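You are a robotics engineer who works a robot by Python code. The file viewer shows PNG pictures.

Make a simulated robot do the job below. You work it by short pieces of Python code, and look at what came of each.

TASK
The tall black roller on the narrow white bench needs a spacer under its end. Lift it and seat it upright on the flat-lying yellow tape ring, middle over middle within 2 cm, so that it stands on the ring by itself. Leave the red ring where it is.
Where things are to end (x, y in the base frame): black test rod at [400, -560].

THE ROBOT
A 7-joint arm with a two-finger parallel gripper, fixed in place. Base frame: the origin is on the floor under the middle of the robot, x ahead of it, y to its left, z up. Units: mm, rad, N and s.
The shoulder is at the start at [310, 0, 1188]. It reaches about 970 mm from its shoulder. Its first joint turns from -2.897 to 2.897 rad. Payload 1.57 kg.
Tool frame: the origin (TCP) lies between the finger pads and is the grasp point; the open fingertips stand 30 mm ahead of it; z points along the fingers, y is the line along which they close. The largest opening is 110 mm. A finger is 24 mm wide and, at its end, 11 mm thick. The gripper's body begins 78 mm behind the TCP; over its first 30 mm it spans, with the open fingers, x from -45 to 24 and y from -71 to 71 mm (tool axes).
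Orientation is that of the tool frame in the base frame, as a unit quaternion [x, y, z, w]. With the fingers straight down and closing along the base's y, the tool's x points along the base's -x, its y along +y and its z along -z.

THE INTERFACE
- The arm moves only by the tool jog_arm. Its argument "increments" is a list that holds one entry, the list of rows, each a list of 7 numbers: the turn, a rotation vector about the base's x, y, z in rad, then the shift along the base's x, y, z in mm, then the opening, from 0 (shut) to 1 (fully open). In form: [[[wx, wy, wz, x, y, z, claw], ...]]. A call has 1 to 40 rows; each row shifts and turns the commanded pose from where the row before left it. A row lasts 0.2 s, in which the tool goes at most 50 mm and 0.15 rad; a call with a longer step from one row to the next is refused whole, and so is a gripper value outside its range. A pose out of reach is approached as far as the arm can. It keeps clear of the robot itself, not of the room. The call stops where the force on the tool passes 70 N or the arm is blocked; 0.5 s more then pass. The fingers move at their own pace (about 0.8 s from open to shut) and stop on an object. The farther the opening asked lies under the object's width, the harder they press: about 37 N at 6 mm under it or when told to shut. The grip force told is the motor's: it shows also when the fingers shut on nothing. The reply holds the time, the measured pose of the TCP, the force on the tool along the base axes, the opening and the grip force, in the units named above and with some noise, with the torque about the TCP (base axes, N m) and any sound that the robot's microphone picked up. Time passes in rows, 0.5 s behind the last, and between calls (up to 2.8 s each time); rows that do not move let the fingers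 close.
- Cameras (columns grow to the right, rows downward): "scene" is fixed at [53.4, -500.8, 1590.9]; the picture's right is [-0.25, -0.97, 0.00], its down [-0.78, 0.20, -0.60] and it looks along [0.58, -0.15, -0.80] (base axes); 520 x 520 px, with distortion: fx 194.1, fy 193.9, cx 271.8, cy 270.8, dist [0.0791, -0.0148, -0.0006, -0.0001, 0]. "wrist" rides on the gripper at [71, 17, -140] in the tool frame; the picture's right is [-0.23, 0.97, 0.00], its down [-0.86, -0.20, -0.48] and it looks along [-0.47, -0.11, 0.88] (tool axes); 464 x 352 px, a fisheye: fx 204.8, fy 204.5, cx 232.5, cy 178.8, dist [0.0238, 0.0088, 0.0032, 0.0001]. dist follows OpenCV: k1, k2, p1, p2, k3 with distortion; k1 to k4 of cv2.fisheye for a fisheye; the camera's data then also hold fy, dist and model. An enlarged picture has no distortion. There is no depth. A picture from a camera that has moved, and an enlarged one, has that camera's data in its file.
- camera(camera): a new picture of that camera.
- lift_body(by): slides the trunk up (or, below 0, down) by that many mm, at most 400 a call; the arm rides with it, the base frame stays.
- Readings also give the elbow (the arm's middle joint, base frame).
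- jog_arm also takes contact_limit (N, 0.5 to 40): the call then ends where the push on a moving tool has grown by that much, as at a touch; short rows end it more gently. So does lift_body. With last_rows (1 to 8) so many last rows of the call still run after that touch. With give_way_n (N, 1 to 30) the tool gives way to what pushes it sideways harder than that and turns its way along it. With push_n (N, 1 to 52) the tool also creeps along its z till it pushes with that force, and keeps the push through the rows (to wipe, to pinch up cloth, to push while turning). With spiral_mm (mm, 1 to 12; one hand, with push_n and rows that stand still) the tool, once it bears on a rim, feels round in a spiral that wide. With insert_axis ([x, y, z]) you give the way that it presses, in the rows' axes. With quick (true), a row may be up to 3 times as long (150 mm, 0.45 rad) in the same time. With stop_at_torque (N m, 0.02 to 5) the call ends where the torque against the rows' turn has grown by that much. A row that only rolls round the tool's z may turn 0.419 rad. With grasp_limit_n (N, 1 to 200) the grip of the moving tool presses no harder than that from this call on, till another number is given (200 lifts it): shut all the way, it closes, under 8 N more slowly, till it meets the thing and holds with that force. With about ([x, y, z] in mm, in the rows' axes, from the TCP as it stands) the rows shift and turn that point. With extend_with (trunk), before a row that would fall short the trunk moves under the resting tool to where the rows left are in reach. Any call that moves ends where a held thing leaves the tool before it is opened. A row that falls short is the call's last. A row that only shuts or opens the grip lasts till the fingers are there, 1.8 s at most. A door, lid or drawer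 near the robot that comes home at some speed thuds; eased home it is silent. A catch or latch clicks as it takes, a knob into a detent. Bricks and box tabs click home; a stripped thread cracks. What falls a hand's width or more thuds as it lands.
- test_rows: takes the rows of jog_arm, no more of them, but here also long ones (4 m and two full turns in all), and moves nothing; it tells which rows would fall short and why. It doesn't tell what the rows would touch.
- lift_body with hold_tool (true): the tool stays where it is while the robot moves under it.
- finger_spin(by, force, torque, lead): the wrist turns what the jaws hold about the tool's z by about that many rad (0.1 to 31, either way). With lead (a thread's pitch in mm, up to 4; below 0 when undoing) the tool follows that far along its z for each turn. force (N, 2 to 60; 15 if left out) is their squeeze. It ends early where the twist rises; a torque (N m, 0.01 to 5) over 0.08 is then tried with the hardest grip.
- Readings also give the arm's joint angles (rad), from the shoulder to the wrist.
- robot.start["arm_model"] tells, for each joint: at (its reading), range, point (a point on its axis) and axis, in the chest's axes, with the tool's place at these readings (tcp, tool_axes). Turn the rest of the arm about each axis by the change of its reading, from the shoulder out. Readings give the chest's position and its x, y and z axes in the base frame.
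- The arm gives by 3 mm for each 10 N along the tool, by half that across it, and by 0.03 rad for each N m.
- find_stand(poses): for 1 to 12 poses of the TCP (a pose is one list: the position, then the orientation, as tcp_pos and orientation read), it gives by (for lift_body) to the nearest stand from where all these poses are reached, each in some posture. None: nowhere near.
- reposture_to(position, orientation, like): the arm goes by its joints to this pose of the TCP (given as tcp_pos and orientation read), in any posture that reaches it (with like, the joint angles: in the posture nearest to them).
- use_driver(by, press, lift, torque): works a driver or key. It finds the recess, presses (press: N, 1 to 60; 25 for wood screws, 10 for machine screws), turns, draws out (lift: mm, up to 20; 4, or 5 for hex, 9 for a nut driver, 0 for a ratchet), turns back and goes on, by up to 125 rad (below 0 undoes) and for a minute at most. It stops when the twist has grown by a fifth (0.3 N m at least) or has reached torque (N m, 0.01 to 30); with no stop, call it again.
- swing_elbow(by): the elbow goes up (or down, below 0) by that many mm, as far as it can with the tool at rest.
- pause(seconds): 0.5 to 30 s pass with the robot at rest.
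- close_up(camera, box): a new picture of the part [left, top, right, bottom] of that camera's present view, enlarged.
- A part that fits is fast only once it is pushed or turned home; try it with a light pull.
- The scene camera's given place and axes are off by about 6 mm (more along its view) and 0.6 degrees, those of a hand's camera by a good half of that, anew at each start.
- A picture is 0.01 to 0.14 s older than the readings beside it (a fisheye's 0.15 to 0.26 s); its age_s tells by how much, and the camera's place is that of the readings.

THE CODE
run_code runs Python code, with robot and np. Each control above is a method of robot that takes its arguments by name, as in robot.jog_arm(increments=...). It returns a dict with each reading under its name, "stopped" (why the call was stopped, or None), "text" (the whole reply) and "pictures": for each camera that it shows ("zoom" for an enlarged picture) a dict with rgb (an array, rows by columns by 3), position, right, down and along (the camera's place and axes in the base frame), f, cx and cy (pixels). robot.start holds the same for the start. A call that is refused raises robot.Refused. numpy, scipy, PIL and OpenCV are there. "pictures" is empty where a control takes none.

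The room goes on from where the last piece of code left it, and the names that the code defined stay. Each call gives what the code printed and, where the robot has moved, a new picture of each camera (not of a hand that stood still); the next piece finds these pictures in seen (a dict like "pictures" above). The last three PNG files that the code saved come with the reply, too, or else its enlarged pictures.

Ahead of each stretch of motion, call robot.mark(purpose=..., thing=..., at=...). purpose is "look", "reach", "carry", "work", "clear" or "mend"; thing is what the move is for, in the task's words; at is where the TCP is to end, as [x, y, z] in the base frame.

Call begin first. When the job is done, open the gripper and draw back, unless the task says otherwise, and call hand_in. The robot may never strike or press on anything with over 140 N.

Request:
begin()

```text
The code runs in /workdir/runs/start0.
time: 0.0
tcp_pos: [666.8, -195.9, 1105.0]
orientation: [0.0, 1.0, 0.0, 0.0]
wrist_force: [-0.8, -0.3, -0.3]
wrist_torque: [0.0, -0.03, -0.01]
gripper_width: 110.0
grasp_force: 0.1
joint angles: [-0.375, 1.546, 1.082, 2.063, -1.792, -2.011, -1.731]
elbow: [678.3, 108.3, 1196.6]
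trunk travel left (down, up): [-363.0, 247.0]
chest position: [309.8, 0.4, 1187.9]
chest axes: [[1.0, -0.0002, -0.0007], [0.0002, 1.0, -0.0001], [0.0007, 0.0001, 1.0]]
at 0 s; pictures: scene, wrist
```

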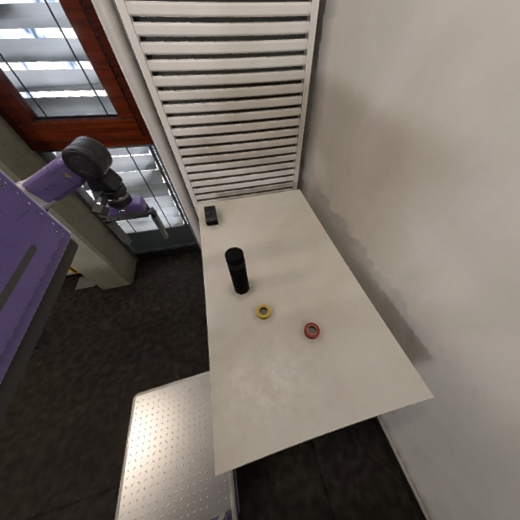

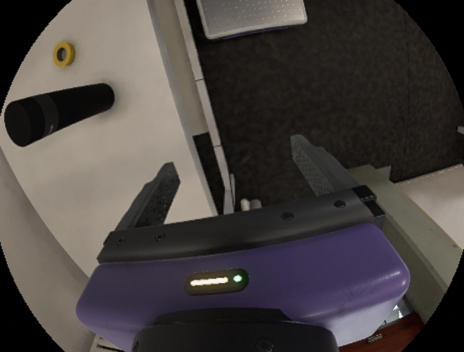

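```python
from PIL import Image
st=robot.start
for k,v in st.items():
    if k!='pictures': print(k,v)
for c,p in st['pictures'].items():
    print(c,{k:v for k,v in p.items() if k!='rgb'})
z1=robot.close_up(camera='scene',box=[205,235,295,325])['pictures']['zoom']
z2=robot.close_up(camera='wrist',box=[0,25,130,155])['pictures']['zoom']
z3=robot.close_up(camera='scene',box=[180,170,450,480])['pictures']['zoom']
for n,z in (('z1',z1),('z2',z2),('z3',z3)):
    print(z['rgb'].shape,{k:v for k,v in z.items() if k!='rgb'})
    Image.fromarray(z['rgb']).save(n+'.png')
```

```text
stopped None
text time: 0.0
tcp_pos: [666.8, -195.9, 1105.0]
orientation: [0.0, 1.0, 0.0, 0.0]
wrist_force: [-0.8, -0.3, -0.3]
wrist_torque: [0.0, -0.03, -0.01]
gripper_width: 110.0
grasp_force: 0.1
joint angles: [-0.375, 1.546, 1.082, 2.063, -1.792, -2.011, -1.731]
elbow: [678.3, 108.3, 1196.6]
trunk travel left (down, up): [-363.0, 247.0]
chest position: [309.8, 0.4, 1187.9]
chest axes: [[1.0, -0.0002, -0.0007], [0.0002, 1.0, -0.0001], [0.0007, 0.0001, 1.0]]
time 0.0
tcp_pos [666.8, -195.9, 1105.0]
orientation [0.0, 1.0, 0.0, 0.0]
wrist_force [-0.8, -0.3, -0.3]
wrist_torque [0.0, -0.03, -0.01]
gripper_width 110.0
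grasp_force 0.1
joint angles [-0.375, 1.546, 1.082, 2.063, -1.792, -2.011, -1.731]
elbow [678.3, 108.3, 1196.6]
trunk travel left (down, up) [-363.0, 247.0]
chest position [309.8, 0.4, 1187.9]
chest axes [[1.0, -0.0002, -0.0007], [0.0002, 1.0, -0.0001], [0.0007, 0.0001, 1.0]]
arm_model {'at': [-0.37472, 1.54549, 1.08228, 2.06333, -1.79315, -2.0101, -1.73172], 'range': [[-2.86234, 2.86234], [-1.46608, 2.16421], [-2.56563, 2.56563], [0.03491, 2.56563], [-2.86234, 2.86234], [-2.00713, 2.00713], [-3.00197, 3.00197]], 'point': [[-0.9, -0.2, 101.0], [-0.8, -0.2, 1.0], [105.7, 41.7, -1.8], [366.9, 108.4, 9.4], [388.3, 9.2, 63.1], [354.8, -196.3, 160.9], [354.8, -196.3, 90.9]], 'axis': [[0.0007, 0.0001, -1.0], [0.3661, -0.9306, 0.0001], [0.9303, 0.366, -0.0246], [0.1516, -0.4447, -0.8827], [-0.1457, -0.8934, 0.4251], [-0.987, 0.1607, -0.0006], [0.0007, 0.0001, -1.0]], 'slides': [False, False, False, False, False, False, False], 'tcp': [354.9, -196.3, -82.1], 'tool_axes': [[-1.0, 0.0005, -0.0007], [0.0005, 1.0, 0.0001], [0.0007, 0.0001, -1.0]]}
scene {'position': array([  53.4, -500.8, 1590.9]), 'right': array([-0.2509, -0.968 ,  0.    ]), 'down': array([-0.7755,  0.201 , -0.5985]), 'along': array([ 0.5794, -0.1502, -0.8011]), 'f': 194.1, 'cx': 271.8, 'cy': 270.8, 'fy': 193.9, 'dist': array([ 0.0791, -0.0148, -0.0006, -0.0001,  0.    ]), 'model': 'radial', 'age_s': 0.062}
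wrist {'position': array([ 596.1, -180.6, 1243.6]), 'right': array([ 0.2278,  0.9737, -0.0021]), 'down': array([ 0.8557, -0.1992,  0.4776]), 'along': array([ 0.4647, -0.1106, -0.8785]), 'f': 204.8, 'cx': 232.5, 'cy': 178.8, 'fy': 204.5, 'dist': array([0.0238, 0.0088, 0.0032, 0.0001]), 'model': 'fisheye', 'age_s': 0.233}
(520, 520, 3) {'position': array([  53.4, -500.8, 1590.9]), 'right': array([-0.2509, -0.968 ,  0.    ]), 'down': array([-0.7755,  0.201 , -0.5985]), 'along': array([ 0.5794, -0.1502, -0.8011]), 'f': 1126.6, 'cx': 384.8, 'cy': 207.0, 'age_s': 0.062}
(464, 464, 3) {'position': array([ 596.1, -180.6, 1243.6]), 'right': array([ 0.2278,  0.9737, -0.0021]), 'down': array([ 0.8557, -0.1992,  0.4776]), 'along': array([ 0.4647, -0.1106, -0.8785]), 'f': 230.0, 'cx': 493.0, 'cy': 493.0, 'age_s': 0.233}
(520, 520, 3) {'position': array([  53.4, -500.8, 1590.9]), 'right': array([-0.2509, -0.968 ,  0.    ]), 'down': array([-0.7755,  0.201 , -0.5985]), 'along': array([ 0.5794, -0.1502, -0.8011]), 'f': 342.1, 'cx': 190.2, 'cy': 173.6, 'age_s': 0.062}
at 0 s; pictures: z1.png, z2.png, z3.png
```

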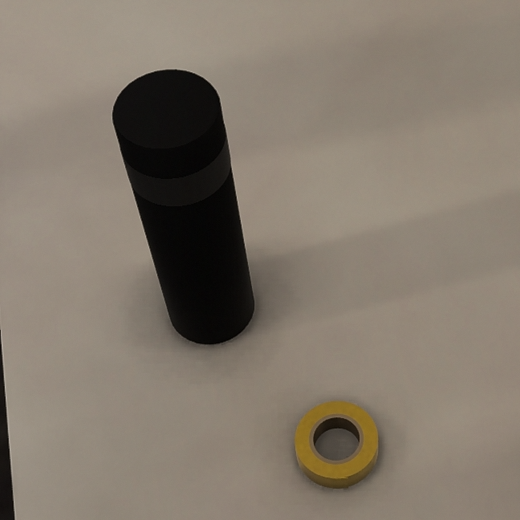

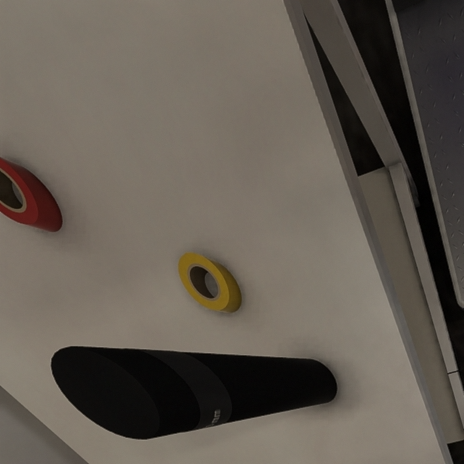

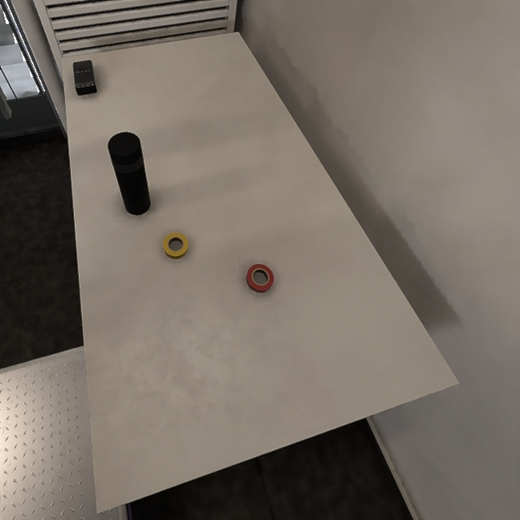

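```python
import cv2
def ray(p,u,v):
    d=p['along']+p['right']*(u-p['cx'])/p['f']+p['down']*(v-p['cy'])/p.get('fy',p['f'])
    return d/np.linalg.norm(d)
def proj(p,X):
    d=np.asarray(X,float)-p['position']
    z=d@p['along']
    return np.stack([p['cx']+p['f']*(d@p['right'])/z,p['cy']+p['f']*(d@p['down'])/z],-1)
def tri(obs):
    A=np.zeros((3,3));b=np.zeros(3)
    for p,u,v in obs:
        d=ray(p,u,v);M=np.eye(3)-np.outer(d,d);A+=M;b+=M@p['position']
    X=np.linalg.solve(A,b)
    return X,[np.linalg.norm(np.cross(X-p['position'],ray(p,u,v))) for p,u,v in obs]
print('ring top',tri([(z1,336.5,439),(z2,203,282)]))
print('rod top',tri([(z1,167,109),(z2,106,393)]))
print('rod bottom',tri([(z1,212,309),(z2,317,381)]))
zs=robot.close_up(camera='scene',box=[240,288,288,336])['pictures']['zoom']
zw=robot.close_up(camera='wrist',box=[40,30,90,80])['pictures']['zoom']
def gam(a,g=0.5): return (255*(a/255.)**g).astype(np.uint8)
Image.fromarray(gam(z1['rgb'])).resize((1040,1040),Image.BICUBIC).save('a.png')
Image.fromarray(gam(z2['rgb'])).resize((928,928),Image.BICUBIC).save('b.png')
Image.fromarray(np.hstack([zs['rgb'],cv2.resize(zw['rgb'],(520,520))])).save('c.png')
```

```text
ring top (array([ 405.50873308, -552.7259997 ,  826.30379919]), [np.float64(5.102726650068162), np.float64(5.102726650068066)])
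rod top (array([ 547.33966875, -483.98107848, 1051.33575417]), [np.float64(5.8655736797660225), np.float64(5.865573679766112)])
rod bottom (array([ 549.57198846, -482.40100889,  809.16231332]), [np.float64(5.018564917616437), np.float64(5.0185649176164)])
at 0 s; pictures: a.png, b.png, c.png
```

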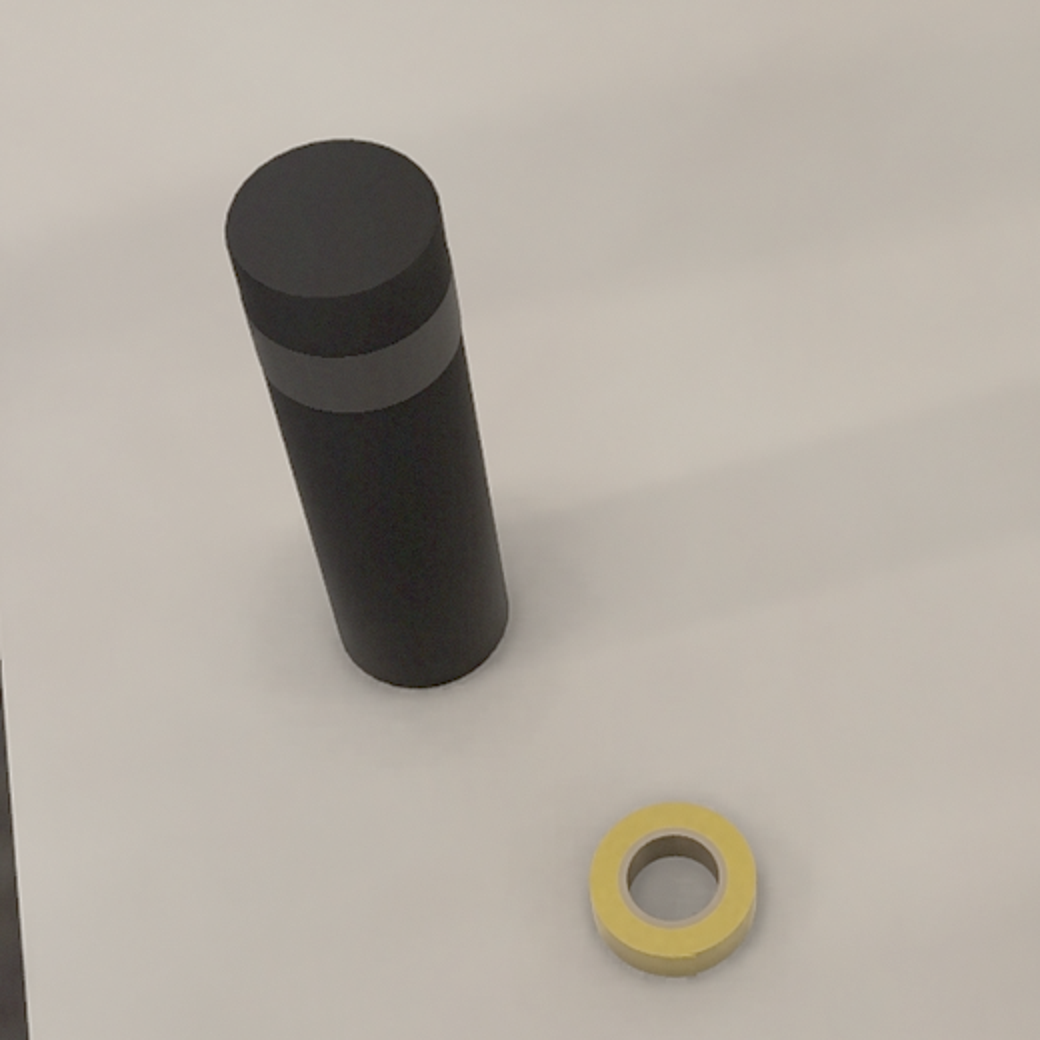

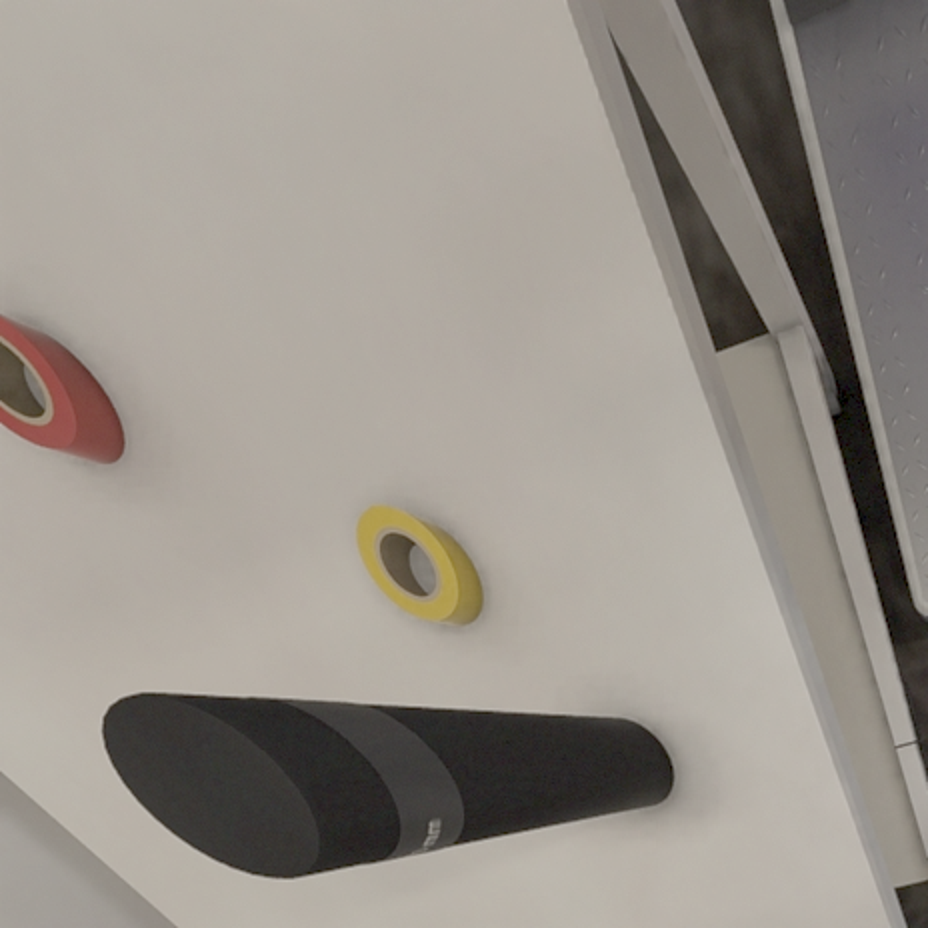

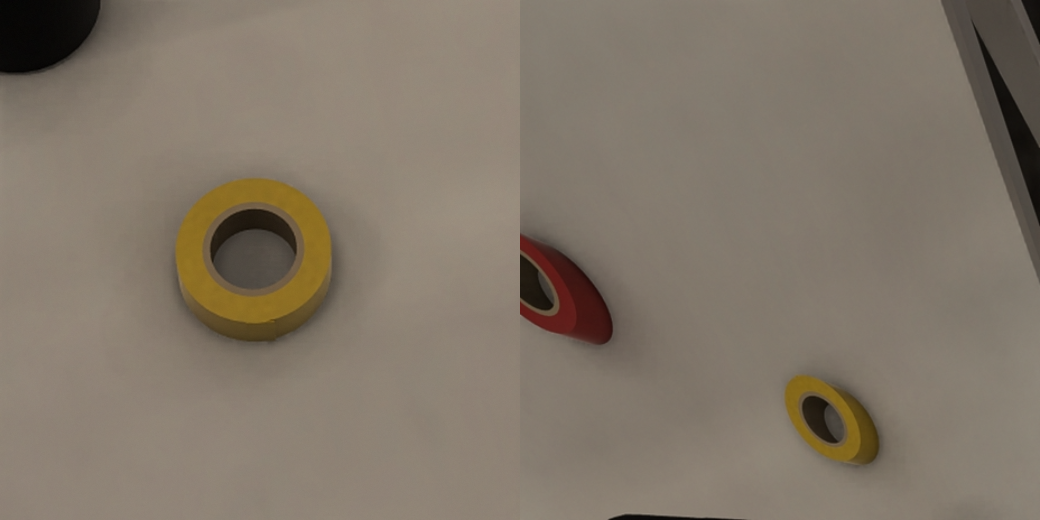

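```python
from scipy.spatial.transform import Rotation as R
def onplane(p,u,v,z):
    d=ray(p,u,v);return p['position']+d*(z-p['position'][2])/d[2]
def circ(P):
    P=np.array(P)[:,:2];A=np.c_[2*P,np.ones(len(P))];s=np.linalg.lstsq(A,(P**2).sum(1),rcond=None)[0]
    r=np.sqrt(s[2]+s[0]**2+s[1]**2);return s[:2].round(1),round(2*r,1),np.std(np.linalg.norm(P-s[:2],axis=1)).round(2)
print(circ([onplane(z1,u/2-.25,v/2-.25,1051) for u,v in [(226,230),(345,139),(440,205),(322,297),(260,169),(410,161)]]))
print(circ([onplane(z2,u/2-.25,v/2-.25,1051) for u,v in [(103,735),(145,693),(319,840),(283,878),(180,843)]]))
print(circ([onplane(zs,u,v,826) for u,v in [(176,250),(254,178),(332,248),(254,323)]]))
q0=R.from_quat([0,1,0,0])
for yaw in (0,-0.4,-0.8,-1.2,-1.57,0.4):
    q=(R.from_rotvec([0,0,yaw])*q0).as_quat().tolist()
    poses=[[548,-483,1115]+q,[548,-483,1015]+q,[548,-483,1060]+q,[402,-558,1060]+q,[402,-558,1030]+q,[402,-558,1150]+q]
    print(yaw,robot.find_stand(poses=poses)['text'])
    print(robot.test_rows(increments=[[[0,0,yaw,-119,-287,15,1],[0,0,0,0,0,-105,1],[0,0,0,0,0,45,1],[0,0,0,-146,-75,0,1],[0,0,0,0,0,-30,1],[0,0,0,0,0,120,1]]])['text'])
```

```text
(array([ 555.6, -486.4]), np.float64(67.3), np.float64(0.44))
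(array([ 547.1, -478.5]), np.float64(66.6), np.float64(0.69))
(array([ 409.8, -556.6]), np.float64(61.5), np.float64(0.09))
0 by: 100.0
every row is in reach
-0.4 by: 100.0
every row is in reach
-0.8 by: 100.0
every row is in reach
-1.2 by: 100.0
every row is in reach
-1.57 by: 100.0
every row is in reach
0.4 by: 100.0
every row is in reach
at 0 s; pictures: scene, wrist
```

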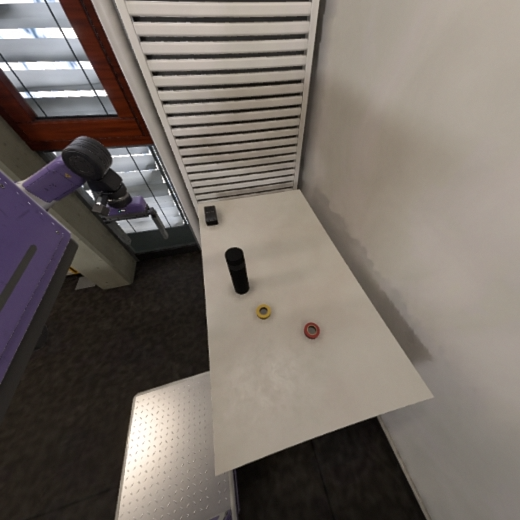

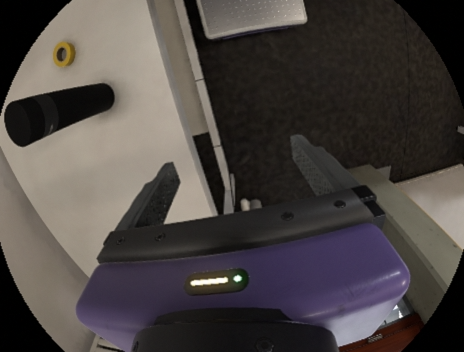

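```python
cmd=np.array(st['tcp_pos'],float)
def ease(n):
    t=np.linspace(0,1,n+1);return (1-np.cos(np.pi*t))/2
def rows_to(a,b,n,claw):
    s=ease(n);P=np.array(a)[None]+s[:,None]*(np.array(b,float)-a)[None]
    return [[0,0,0,*map(float,d),claw] for d in np.diff(P,axis=0)]
tgt=np.array([546,-482,1115.])
rows=rows_to(cmd,tgt,11,1)
print(robot.test_rows(increments=[rows])['text'])
robot.mark(purpose='reach',thing='tall black roller',at=[546,-482,1015])
r=robot.jog_arm(increments=[rows]);cmd=tgt
print(r['text'])
w=robot.camera(camera='wrist')['pictures']['wrist']
z4=robot.close_up(camera='wrist',box=[130,10,350,230])['pictures']['zoom']
print({k:v for k,v in z4.items() if k!='rgb'})
Image.fromarray(gam(z4['rgb'])).resize((928,928),Image.BICUBIC).save('a.png')
z5=robot.close_up(camera='scene',box=[180,170,310,300])['pictures']['zoom']
Image.fromarray(gam(z5['rgb'])).resize((1040,1040),Image.BICUBIC).save('b.png')
```

```text
every row is in reach
time: 3.4
tcp_pos: [546.4, -482.2, 1116.0]
orientation: [0.0, 1.0, 0.0, -0.001]
wrist_force: [-0.3, 1.0, -0.4]
wrist_torque: [0.0, 0.04, -0.01]
gripper_width: 110.0
grasp_force: 0.1
joint angles: [0.347, 1.869, 1.433, 1.574, -1.873, -1.702, -1.962]
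elbow: [637.1, -156.6, 1302.7]
joints allow a turn about the tool's z of: [4.887, -1.047]
trunk travel left (down, up): [-363.0, 247.0]
chest position: [310.5, -1.0, 1186.9]
chest axes: [[1.0, 0.0, -0.0006], [0.0, 1.0, 0.0006], [0.0006, -0.0006, 1.0]]
{'position': array([ 475.1, -466.9, 1256.4]), 'right': array([2.274e-01, 9.739e-01, 2.000e-04]), 'down': array([ 0.8548, -0.1997,  0.4789]), 'along': array([ 0.4665, -0.1087, -0.8779]), 'f': 300.7, 'cx': 211.9, 'cy': 370.2, 'age_s': 0.225}
at 3 s; pictures: scene, wrist, a.png, b.png
```

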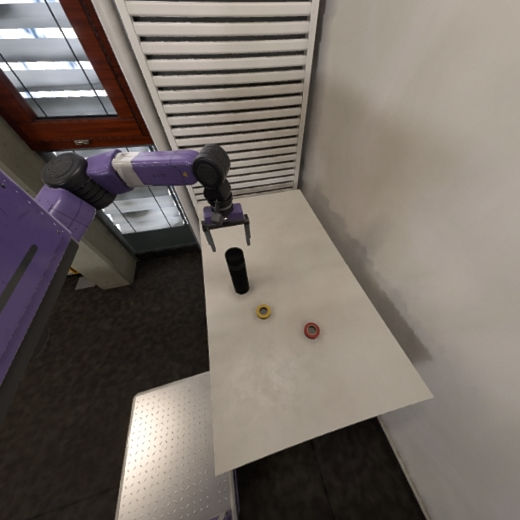

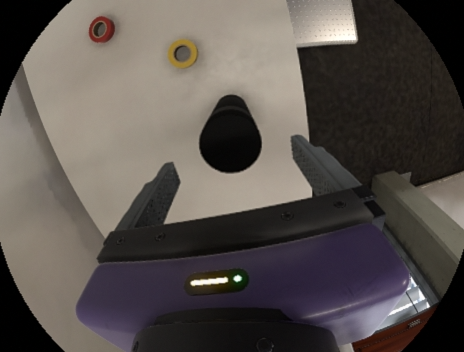

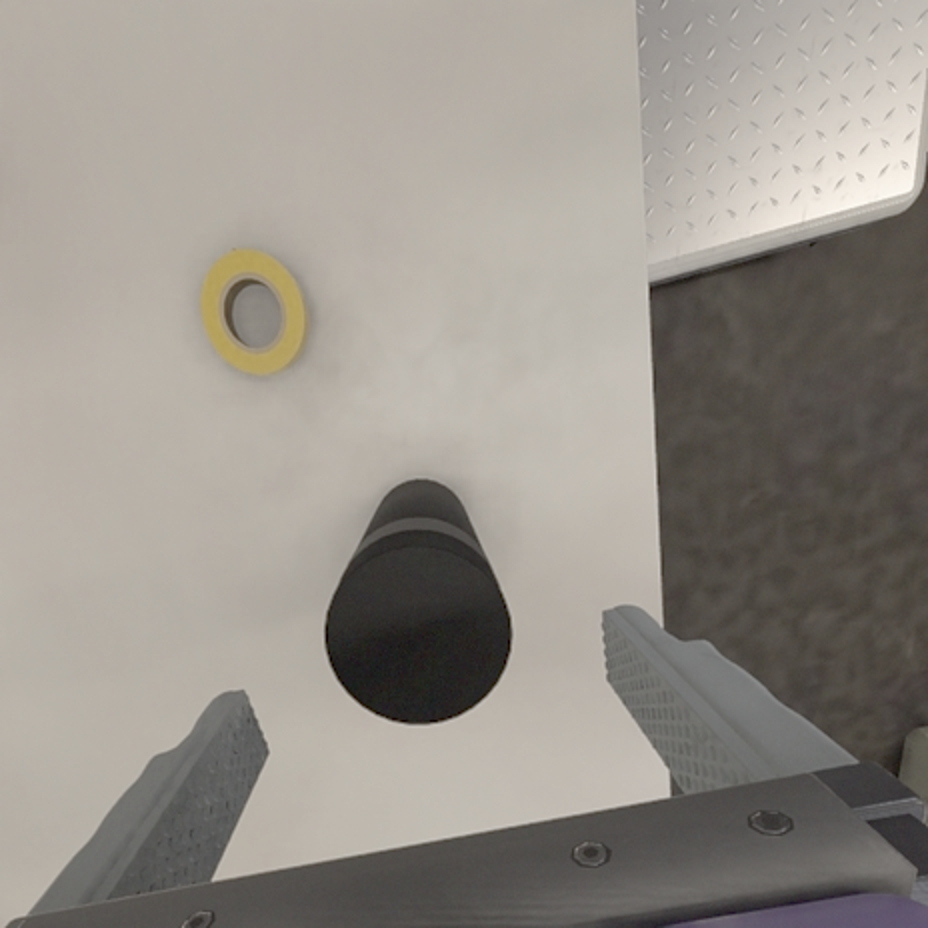

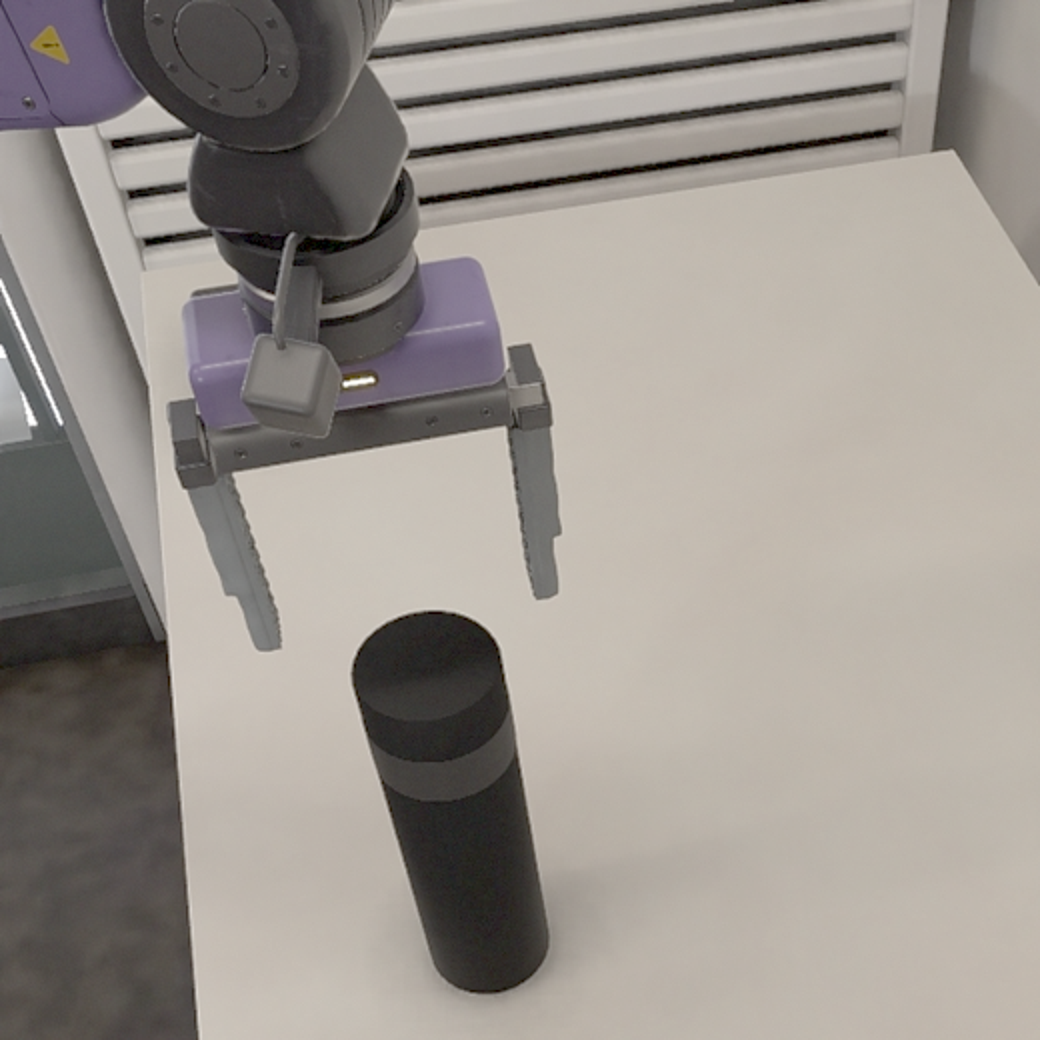

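```python
from scipy.optimize import least_squares
r1=r
h=lambda L:[(u/2-.25,v/2-.25) for u,v in L]
for z in (1045,1051,1057):
    print(z,circ([onplane(z4,u,v,z) for u,v in h([(326,635),(512,633),(419,724),(418,546)])]))
print(circ([onplane(z4,u,v,826) for u,v in h([(202,298),(245,250),(306,323),(262,375)])]))
print('ring',tri([(z4,127,156),(z2,203,282)]))
tcp=np.array(r1['tcp_pos']);Rt=R.from_quat(r1['orientation'])
zl=robot.close_up(camera='wrist',box=[145,150,195,200])['pictures']['zoom']
zr=robot.close_up(camera='wrist',box=[275,120,325,170])['pictures']['zoom']
zf=robot.close_up(camera='scene',box=[203,215,258,270])['pictures']['zoom']
ims=[]
for z in (zl,zr,zf):
    im=gam(z['rgb']).copy()
    for sy in (-1,1):
        for x in (-12,0,12):
            for zz in (30,0):
                u,v=proj(z,tcp+Rt.apply([x,55*sy,zz]))
                cv2.circle(im,(int(round(u)),int(round(v))),2,(255,0,0),-1)
    ims.append(cv2.resize(im,(696,696)))
Image.fromarray(np.hstack(ims[:2])).save('a.png');Image.fromarray(ims[2]).save('b.png')
```

```text
1045 (array([ 546.5, -485.5]), np.float64(68.0), np.float64(0.05))
1051 (array([ 544.5, -485. ]), np.float64(66.1), np.float64(0.05))
1057 (array([ 542.5, -484.4]), np.float64(64.2), np.float64(0.05))
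(array([ 403.3, -552.7]), np.float64(60.5), np.float64(0.1))
ring (array([ 400.75290146, -553.11617734,  820.17590258]), [np.float64(0.4481313417457788), np.float64(0.4481313417459028)])
at 3 s; pictures: a.png, b.png
```

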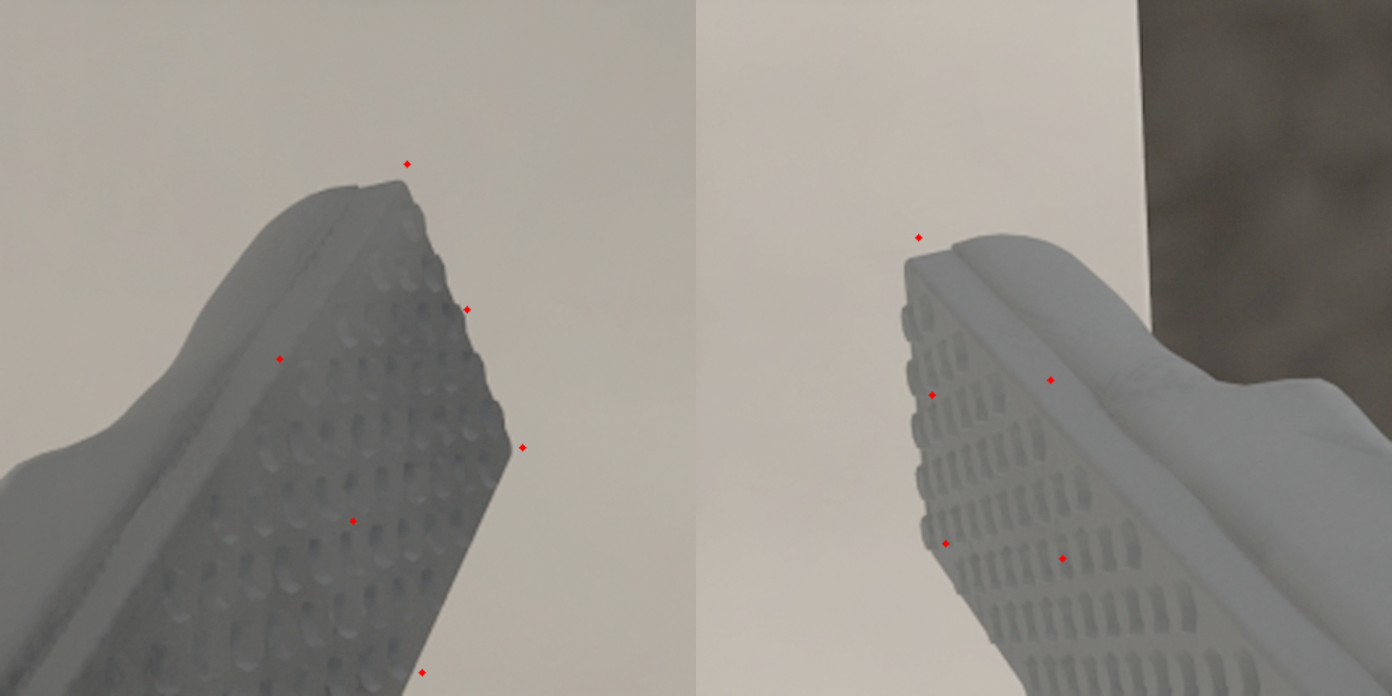

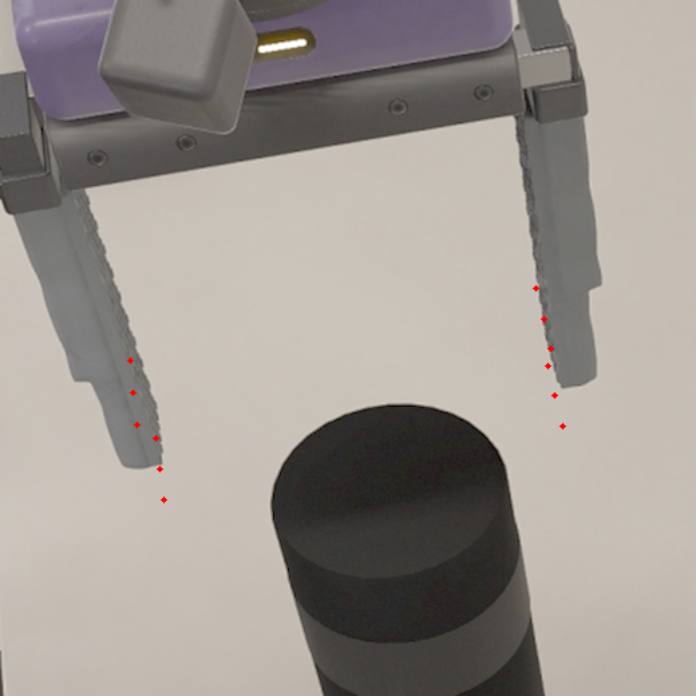

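```python
def adj(p,e):
    q=dict(p);Rr=R.from_rotvec(e[3:])
    q['position']=p['position']+e[:3]
    for k in('right','down','along'):q[k]=Rr.apply(p[k])
    return q
rodobs=[(z1,'s',h([(226,230),(345,139),(440,205),(322,297)])),
        (z2,'w',h([(103,735),(145,693),(319,840),(283,878)])),
        (z4,'w',h([(326,635),(512,633),(419,724),(418,546)]))]
ringobs=[(zs,'s',[(176,250),(254,178),(332,248),(254,323)]),
         (z4,'w',h([(202,298),(245,250),(306,323),(262,375)])),
         (z2,'w',h([(357,532),(380,505),(459,595),(437,622)]))]
k=464/696;k2=520/696
pts=[(zl,'w',(404*k,180*k),[11.5,-55,30]),(zl,'w',(513*k,449*k),[-11.5,-55,30]),
     (zr,'w',((905-696)*k,260*k),[11.5,55,30]),(zr,'w',((928-696)*k,549*k),[-11.5,55,30]),
     (zf,'s',(160*k2,466*k2),[11.5,55,30]),(zf,'s',(561*k2,388*k2),[11.5,-55,30])]
def res(x):
    E={'s':x[:6],'w':x[6:12]};out=list(x[:3]/6)+list(x[3:6]/0.01)+list(x[6:9]/3)+list(x[9:12]/0.006)
    for obs,c in((rodobs,x[12:16]),(ringobs,x[16:20])):
        for p,n,L in obs:
            q=adj(p,E[n])
            for u,v in L: out.append((np.linalg.norm(onplane(q,u,v,c[2])[:2]-c[:2])-c[3])/0.6)
    for p,n,(u,v),X in pts:
        q=adj(p,E[n]);out+=list(np.cross(tcp+Rt.apply(X)-q['position'],ray(q,u,v))/0.8)
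    for p,n,L in[(z1,'s',h([(420,688),(509,610),(343,640)])),(z2,'w',h([(674,775)])),(z4,'w',h([(422,479)]))]:
        q=adj(p,E[n])
        for u,v in L: out.append((np.linalg.norm(onplane(q,u,v,x[20])[:2]-x[12:14])-x[15])/0.8)
    out.append((np.linalg.norm(onplane(adj(zs,E['s']),254,341,x[20])[:2]-x[16:18])-x[19])/0.4)
    return np.array(out)
s=least_squares(res,np.r_[np.zeros(12),546,-484,1048,33.5,401,-553,822,30.5,805],x_scale='jac')
fit=s.x
print(s.x.round(3),s.cost);print(np.sqrt(np.diag(np.linalg.inv(s.jac.T@s.jac))).round(2))
```

```text
[-2.726000e+00  3.414000e+00 -2.546000e+00  0.000000e+00  9.000000e-03
 -3.000000e-03 -6.490000e-01  7.260000e-01  1.102000e+00 -1.000000e-03
  2.000000e-03  4.000000e-03  5.454170e+02 -4.846540e+02  1.047451e+03
  3.376600e+01  4.005440e+02 -5.541910e+02  8.200450e+02  3.088600e+01
  8.028210e+02] 5.269663756987342
[3.54 2.93 2.05 0.   0.   0.   0.76 0.69 1.04 0.   0.   0.   0.74 0.47
 1.13 0.18 0.98 0.76 1.95 0.19 2.07]
at 3 s; pictures: none, as the robot has not moved
```

```python
tgt=np.array([545.2,-484.6,1005.])
rows=rows_to(cmd,tgt,6,1)+[[0,0,0,0,0,0,0]]
robot.mark(purpose='reach',thing='tall black roller',at=tgt.tolist())
r=robot.jog_arm(increments=[rows]);cmd=tgt
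print(r['text']);rg=r
z6=robot.close_up(camera='scene',box=[195,215,305,325])['pictures']['zoom']
Image.fromarray(gam(z6['rgb'])).resize((1040,1040),Image.BICUBIC).save('b.png')
z7=robot.close_up(camera='wrist',box=[120,0,280,160])['pictures']['zoom']
Image.fromarray(gam(z7['rgb'])).resize((928,928),Image.BICUBIC).save('a.png')
```

```text
time: 6.1
tcp_pos: [544.3, -485.6, 1006.1]
orientation: [0.0, 1.0, 0.001, 0.0]
wrist_force: [-0.1, 0.7, 1.3]
wrist_torque: [-0.05, 0.0, 0.03]
gripper_width: 69.6
grasp_force: 37.1
joint angles: [0.344, 1.737, 1.574, 1.663, -1.737, -1.553, -2.005]
elbow: [648.7, -163.9, 1250.5]
joints allow a turn about the tool's z of: [4.887, -1.047]
trunk travel left (down, up): [-363.0, 247.0]
chest position: [311.0, -0.8, 1186.6]
chest axes: [[1.0, 0.0, -0.0006], [0.0, 1.0, 0.0006], [0.0006, -0.0006, 1.0]]
at 6 s; pictures: scene, wrist, b.png, a.png
```

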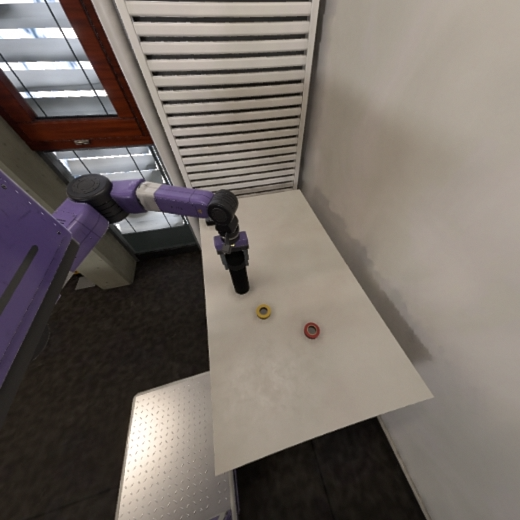

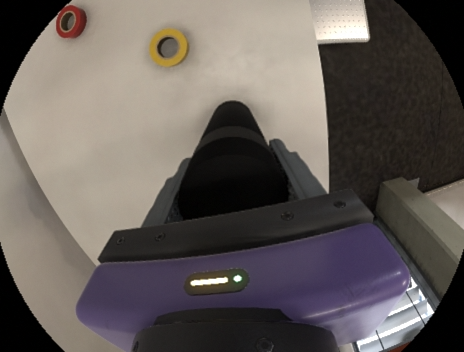

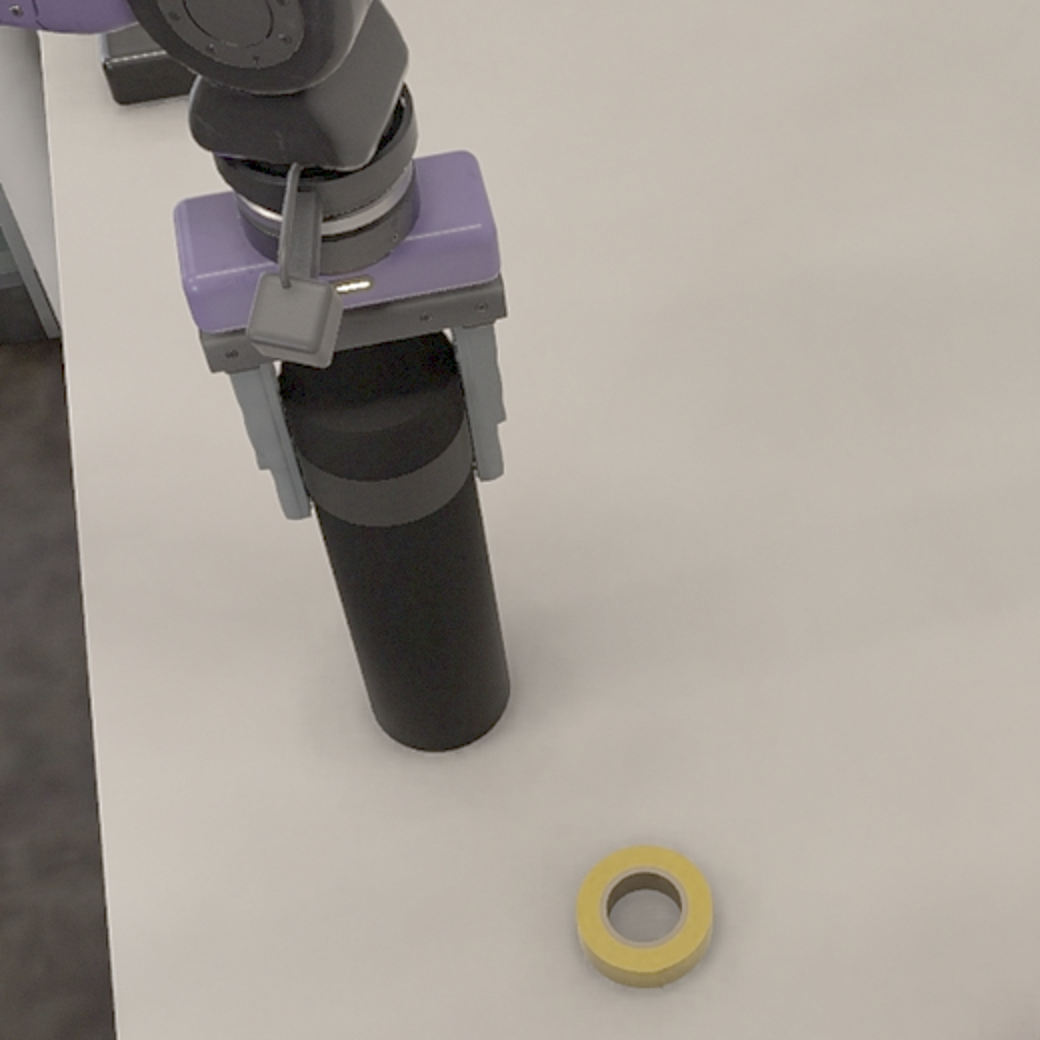

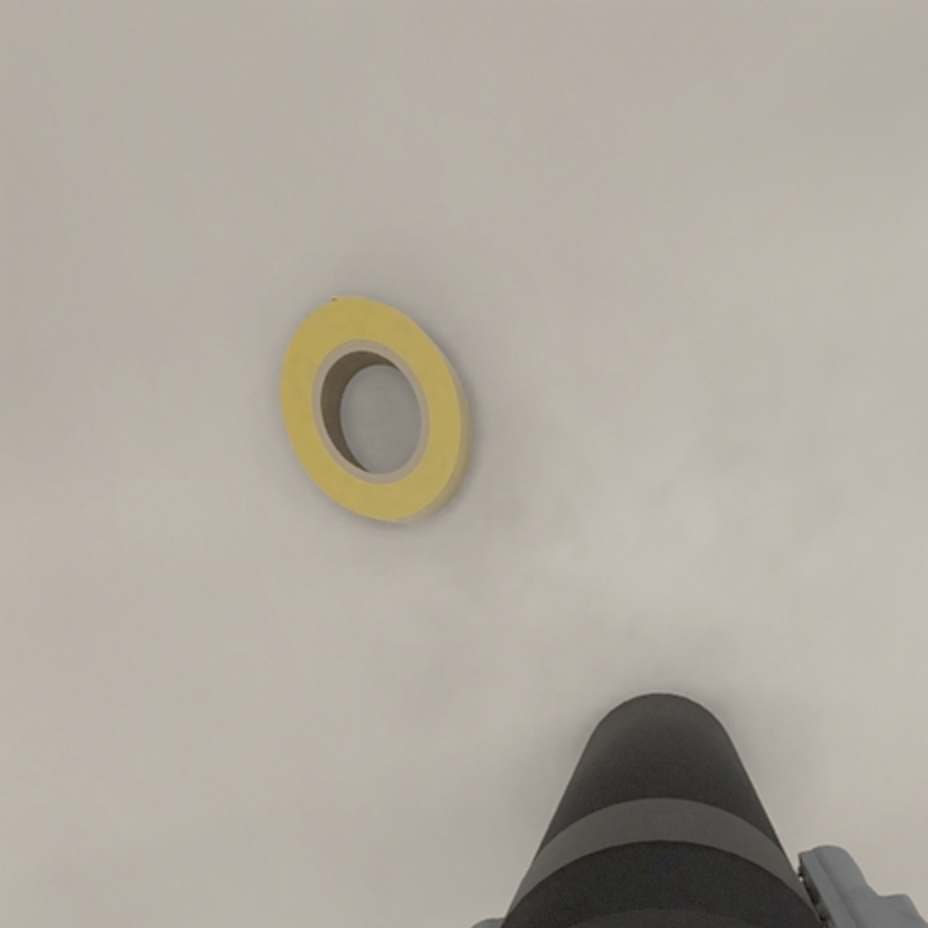

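```python
ringobs.append((z7,'w',h([(281,385),(349,296),(461,428),(394,520)])))
s=least_squares(res,fit,x_scale='jac');fit=s.x
np.set_printoptions(suppress=True)
print(fit.round(3),s.cost)
print(circ([onplane(adj(z7,fit[6:12]),u,v,fit[18]) for u,v in ringobs[-1][2]]))
print([onplane(adj(z7,fit[6:12]),u,v,fit[20]) for u,v in h([(660,693)])])
print(circ([onplane(adj(z6,fit[:6]),u,v,fit[20]) for u,v in h([(438,751),(510,688),(373,712)])]))
```

```text
[  -2.71     2.873   -2.617   -0.       0.008   -0.002   -0.659    0.907
    1.019   -0.002    0.002    0.004  545.385 -484.706 1047.573   33.757
  400.614 -554.519  820.264   30.843  803.056] 6.056234853347624
(array([ 400.7, -554.8]), np.float64(61.4), np.float64(0.25))
[array([ 512.13124513, -478.56188582,  803.0556709 ])]
(array([ 546.9, -484.3]), np.float64(68.8), np.float64(0.0))
at 6 s; pictures: none, as the robot has not moved
```

```python
place=np.array([400.2,-555.2,1022.])
robot.mark(purpose='carry',thing='tall black roller onto the yellow tape ring',at=place.tolist())
up=cmd+[-6,-3,45]
r=robot.jog_arm(increments=[[[0,0,0,0,0,6,0],[0,0,0,0,0,15,0],[0,0,0,-2,-1,16,0],[0,0,0,-4,-2,8,0]]]);cmd=up
print(r['text'])
if r['stopped'] is None and r['gripper_width']>64 and r['wrist_force'][2]>-13:
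    tgt=place+[0,0,11]
    n=9;sx=ease(n);P=cmd[None]+sx[:,None]*(tgt-cmd)[None]
    t=np.linspace(0,1,n+1);P[:,2]=cmd[2]+(tgt[2]-cmd[2])*(1-np.cos(np.pi*np.clip((t-.5)/.5,0,1)))/2
    r=robot.jog_arm(increments=[[[0,0,0,*map(float,d),0] for d in np.diff(P,axis=0)]]);cmd=tgt
    print(r['text'])
z8=robot.close_up(camera='scene',box=[225,255,300,330])['pictures']['zoom']
Image.fromarray(gam(z8['rgb'])).resize((1040,1040),Image.BICUBIC).save('b.png')
z9=robot.close_up(camera='wrist',box=[120,0,280,160])['pictures']['zoom']
Image.fromarray(gam(z9['rgb'])).resize((928,928),Image.BICUBIC).save('a.png')
```

```text
time: 7.2
tcp_pos: [536.8, -488.2, 1049.0]
orientation: [0.0, 1.0, 0.001, -0.001]
wrist_force: [0.4, -0.4, -3.3]
wrist_torque: [-0.02, 0.01, 0.0]
gripper_width: 69.6
grasp_force: 36.7
joint angles: [0.356, 1.785, 1.511, 1.637, -1.791, -1.616, -2.004]
elbow: [643.1, -164.6, 1269.7]
joints allow a turn about the tool's z of: [4.887, -1.047]
trunk travel left (down, up): [-363.0, 247.0]
chest position: [311.0, -0.9, 1186.6]
chest axes: [[1.0, 0.0, -0.0006], [0.0, 1.0, 0.0007], [0.0006, -0.0007, 1.0]]
time: 9.4
tcp_pos: [397.7, -555.1, 1034.0]
orientation: [0.001, 1.0, 0.002, -0.001]
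wrist_force: [-0.5, 0.3, -3.3]
wrist_torque: [0.0, 0.02, -0.04]
gripper_width: 69.6
grasp_force: 36.9
joint angles: [0.682, 1.777, 1.562, 1.545, -1.777, -1.587, -2.229]
elbow: [575.4, -263.6, 1265.1]
joints allow a turn about the tool's z of: [5.236, -0.873]
trunk travel left (down, up): [-363.0, 247.0]
chest position: [310.9, -1.2, 1187.1]
chest axes: [[1.0, 0.0, -0.0005], [0.0, 1.0, 0.0009], [0.0005, -0.0009, 1.0]]
at 9 s; pictures: scene, wrist, b.png, a.png
```

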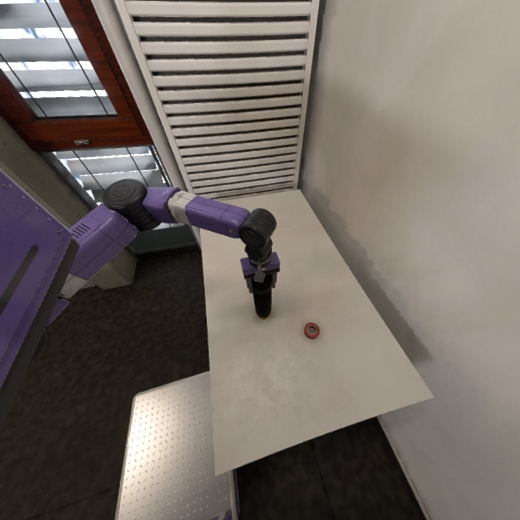

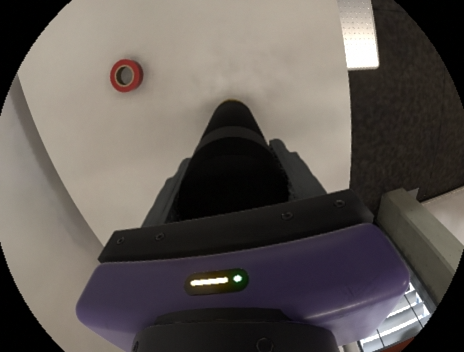

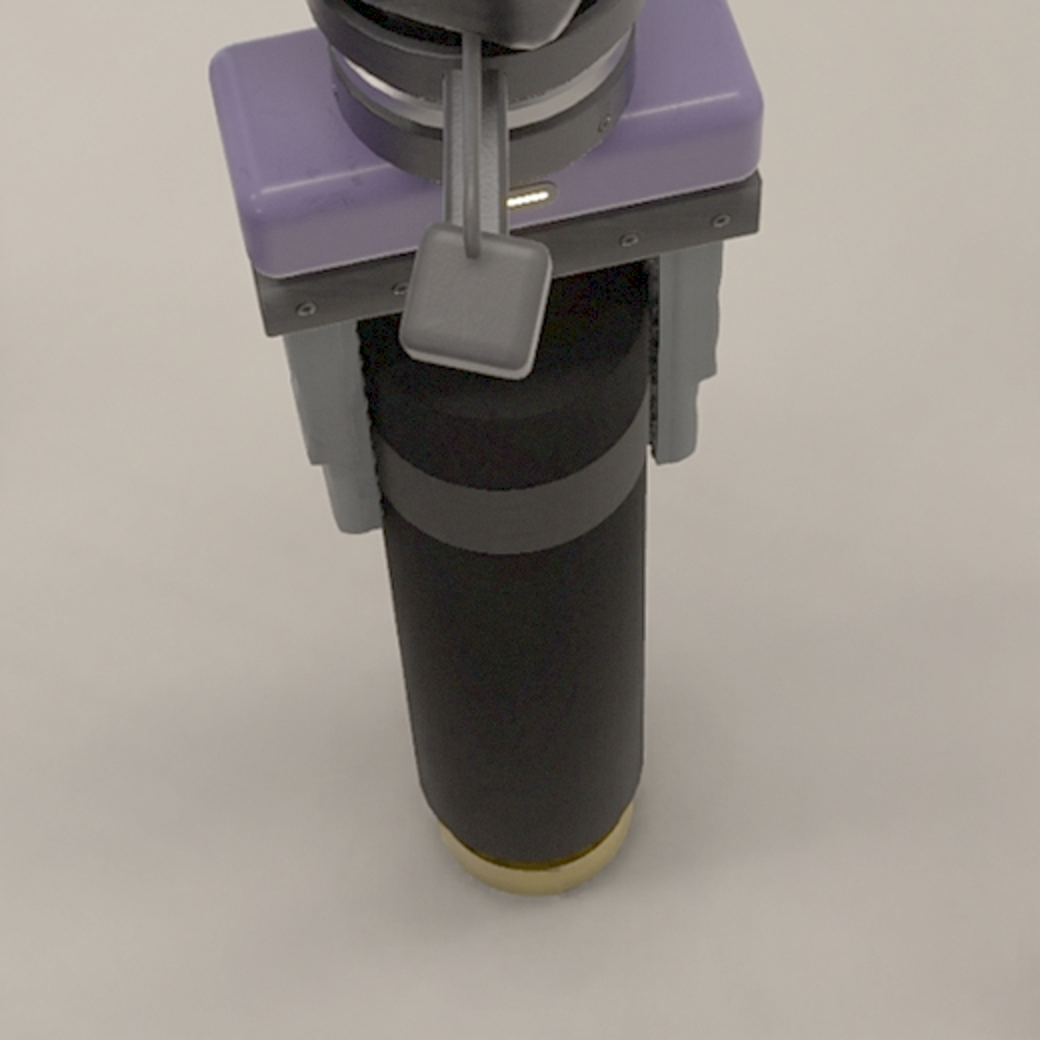

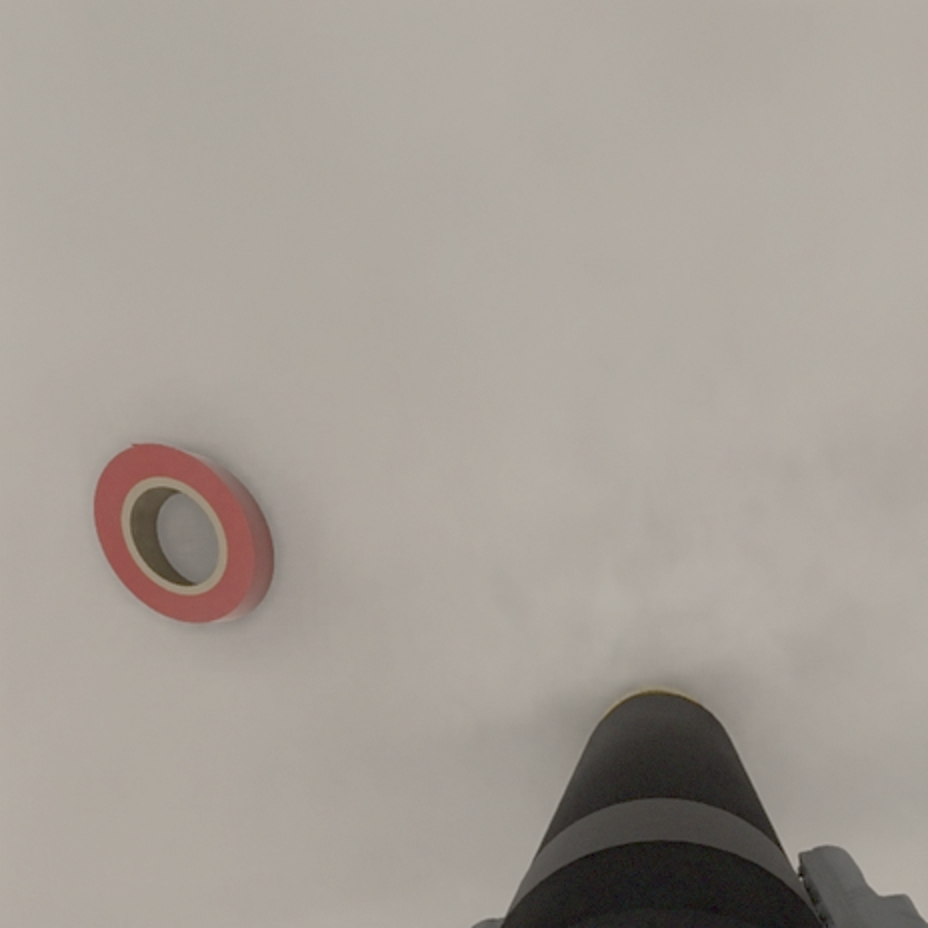

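```python
za=robot.close_up(camera='scene',box=[240,288,288,336])['pictures']['zoom']
zb=robot.close_up(camera='wrist',box=[200,80,264,144])['pictures']['zoom']
zbot=fit[20]+r['tcp_pos'][2]-rg['tcp_pos'][2]
g=za['rgb'].astype(float).max(2)
P=[]
for u in range(185,325,6):
    col=g[:,u];v=np.where(col[:330]<24)[0].max();P.append(onplane(adj(za,fit[:6]),u,v+.5,zbot))
print('foot by scene',circ(P),'ring by scene',circ([onplane(adj(zs,fit[:6]),u,v,fit[18]) for u,v in ringobs[0][2]]))
ims=[]
a=np.linspace(0,2*np.pi,60)
for z,e in((za,fit[:6]),(zb,fit[6:12])):
    im=gam(z['rgb']).copy();q=adj(z,e)
    for rad,zz,c in((fit[15],zbot,(0,255,0)),(fit[19],fit[20],(255,0,0))):
        for u,v in proj(q,np.c_[fit[16]+rad*np.cos(a),fit[17]+rad*np.sin(a),0*a+zz]): cv2.circle(im,(int(round(u)),int(round(v))),1,c,-1)
    ims.append(cv2.resize(im,(700,700)))
Image.fromarray(np.hstack(ims)).save('a.png')
```

```text
foot by scene (array([ 401.8, -553.9]), np.float64(65.9), np.float64(0.23)) ring by scene (array([ 400.6, -554.6]), np.float64(61.4), np.float64(0.03))
at 9 s; pictures: a.png
```

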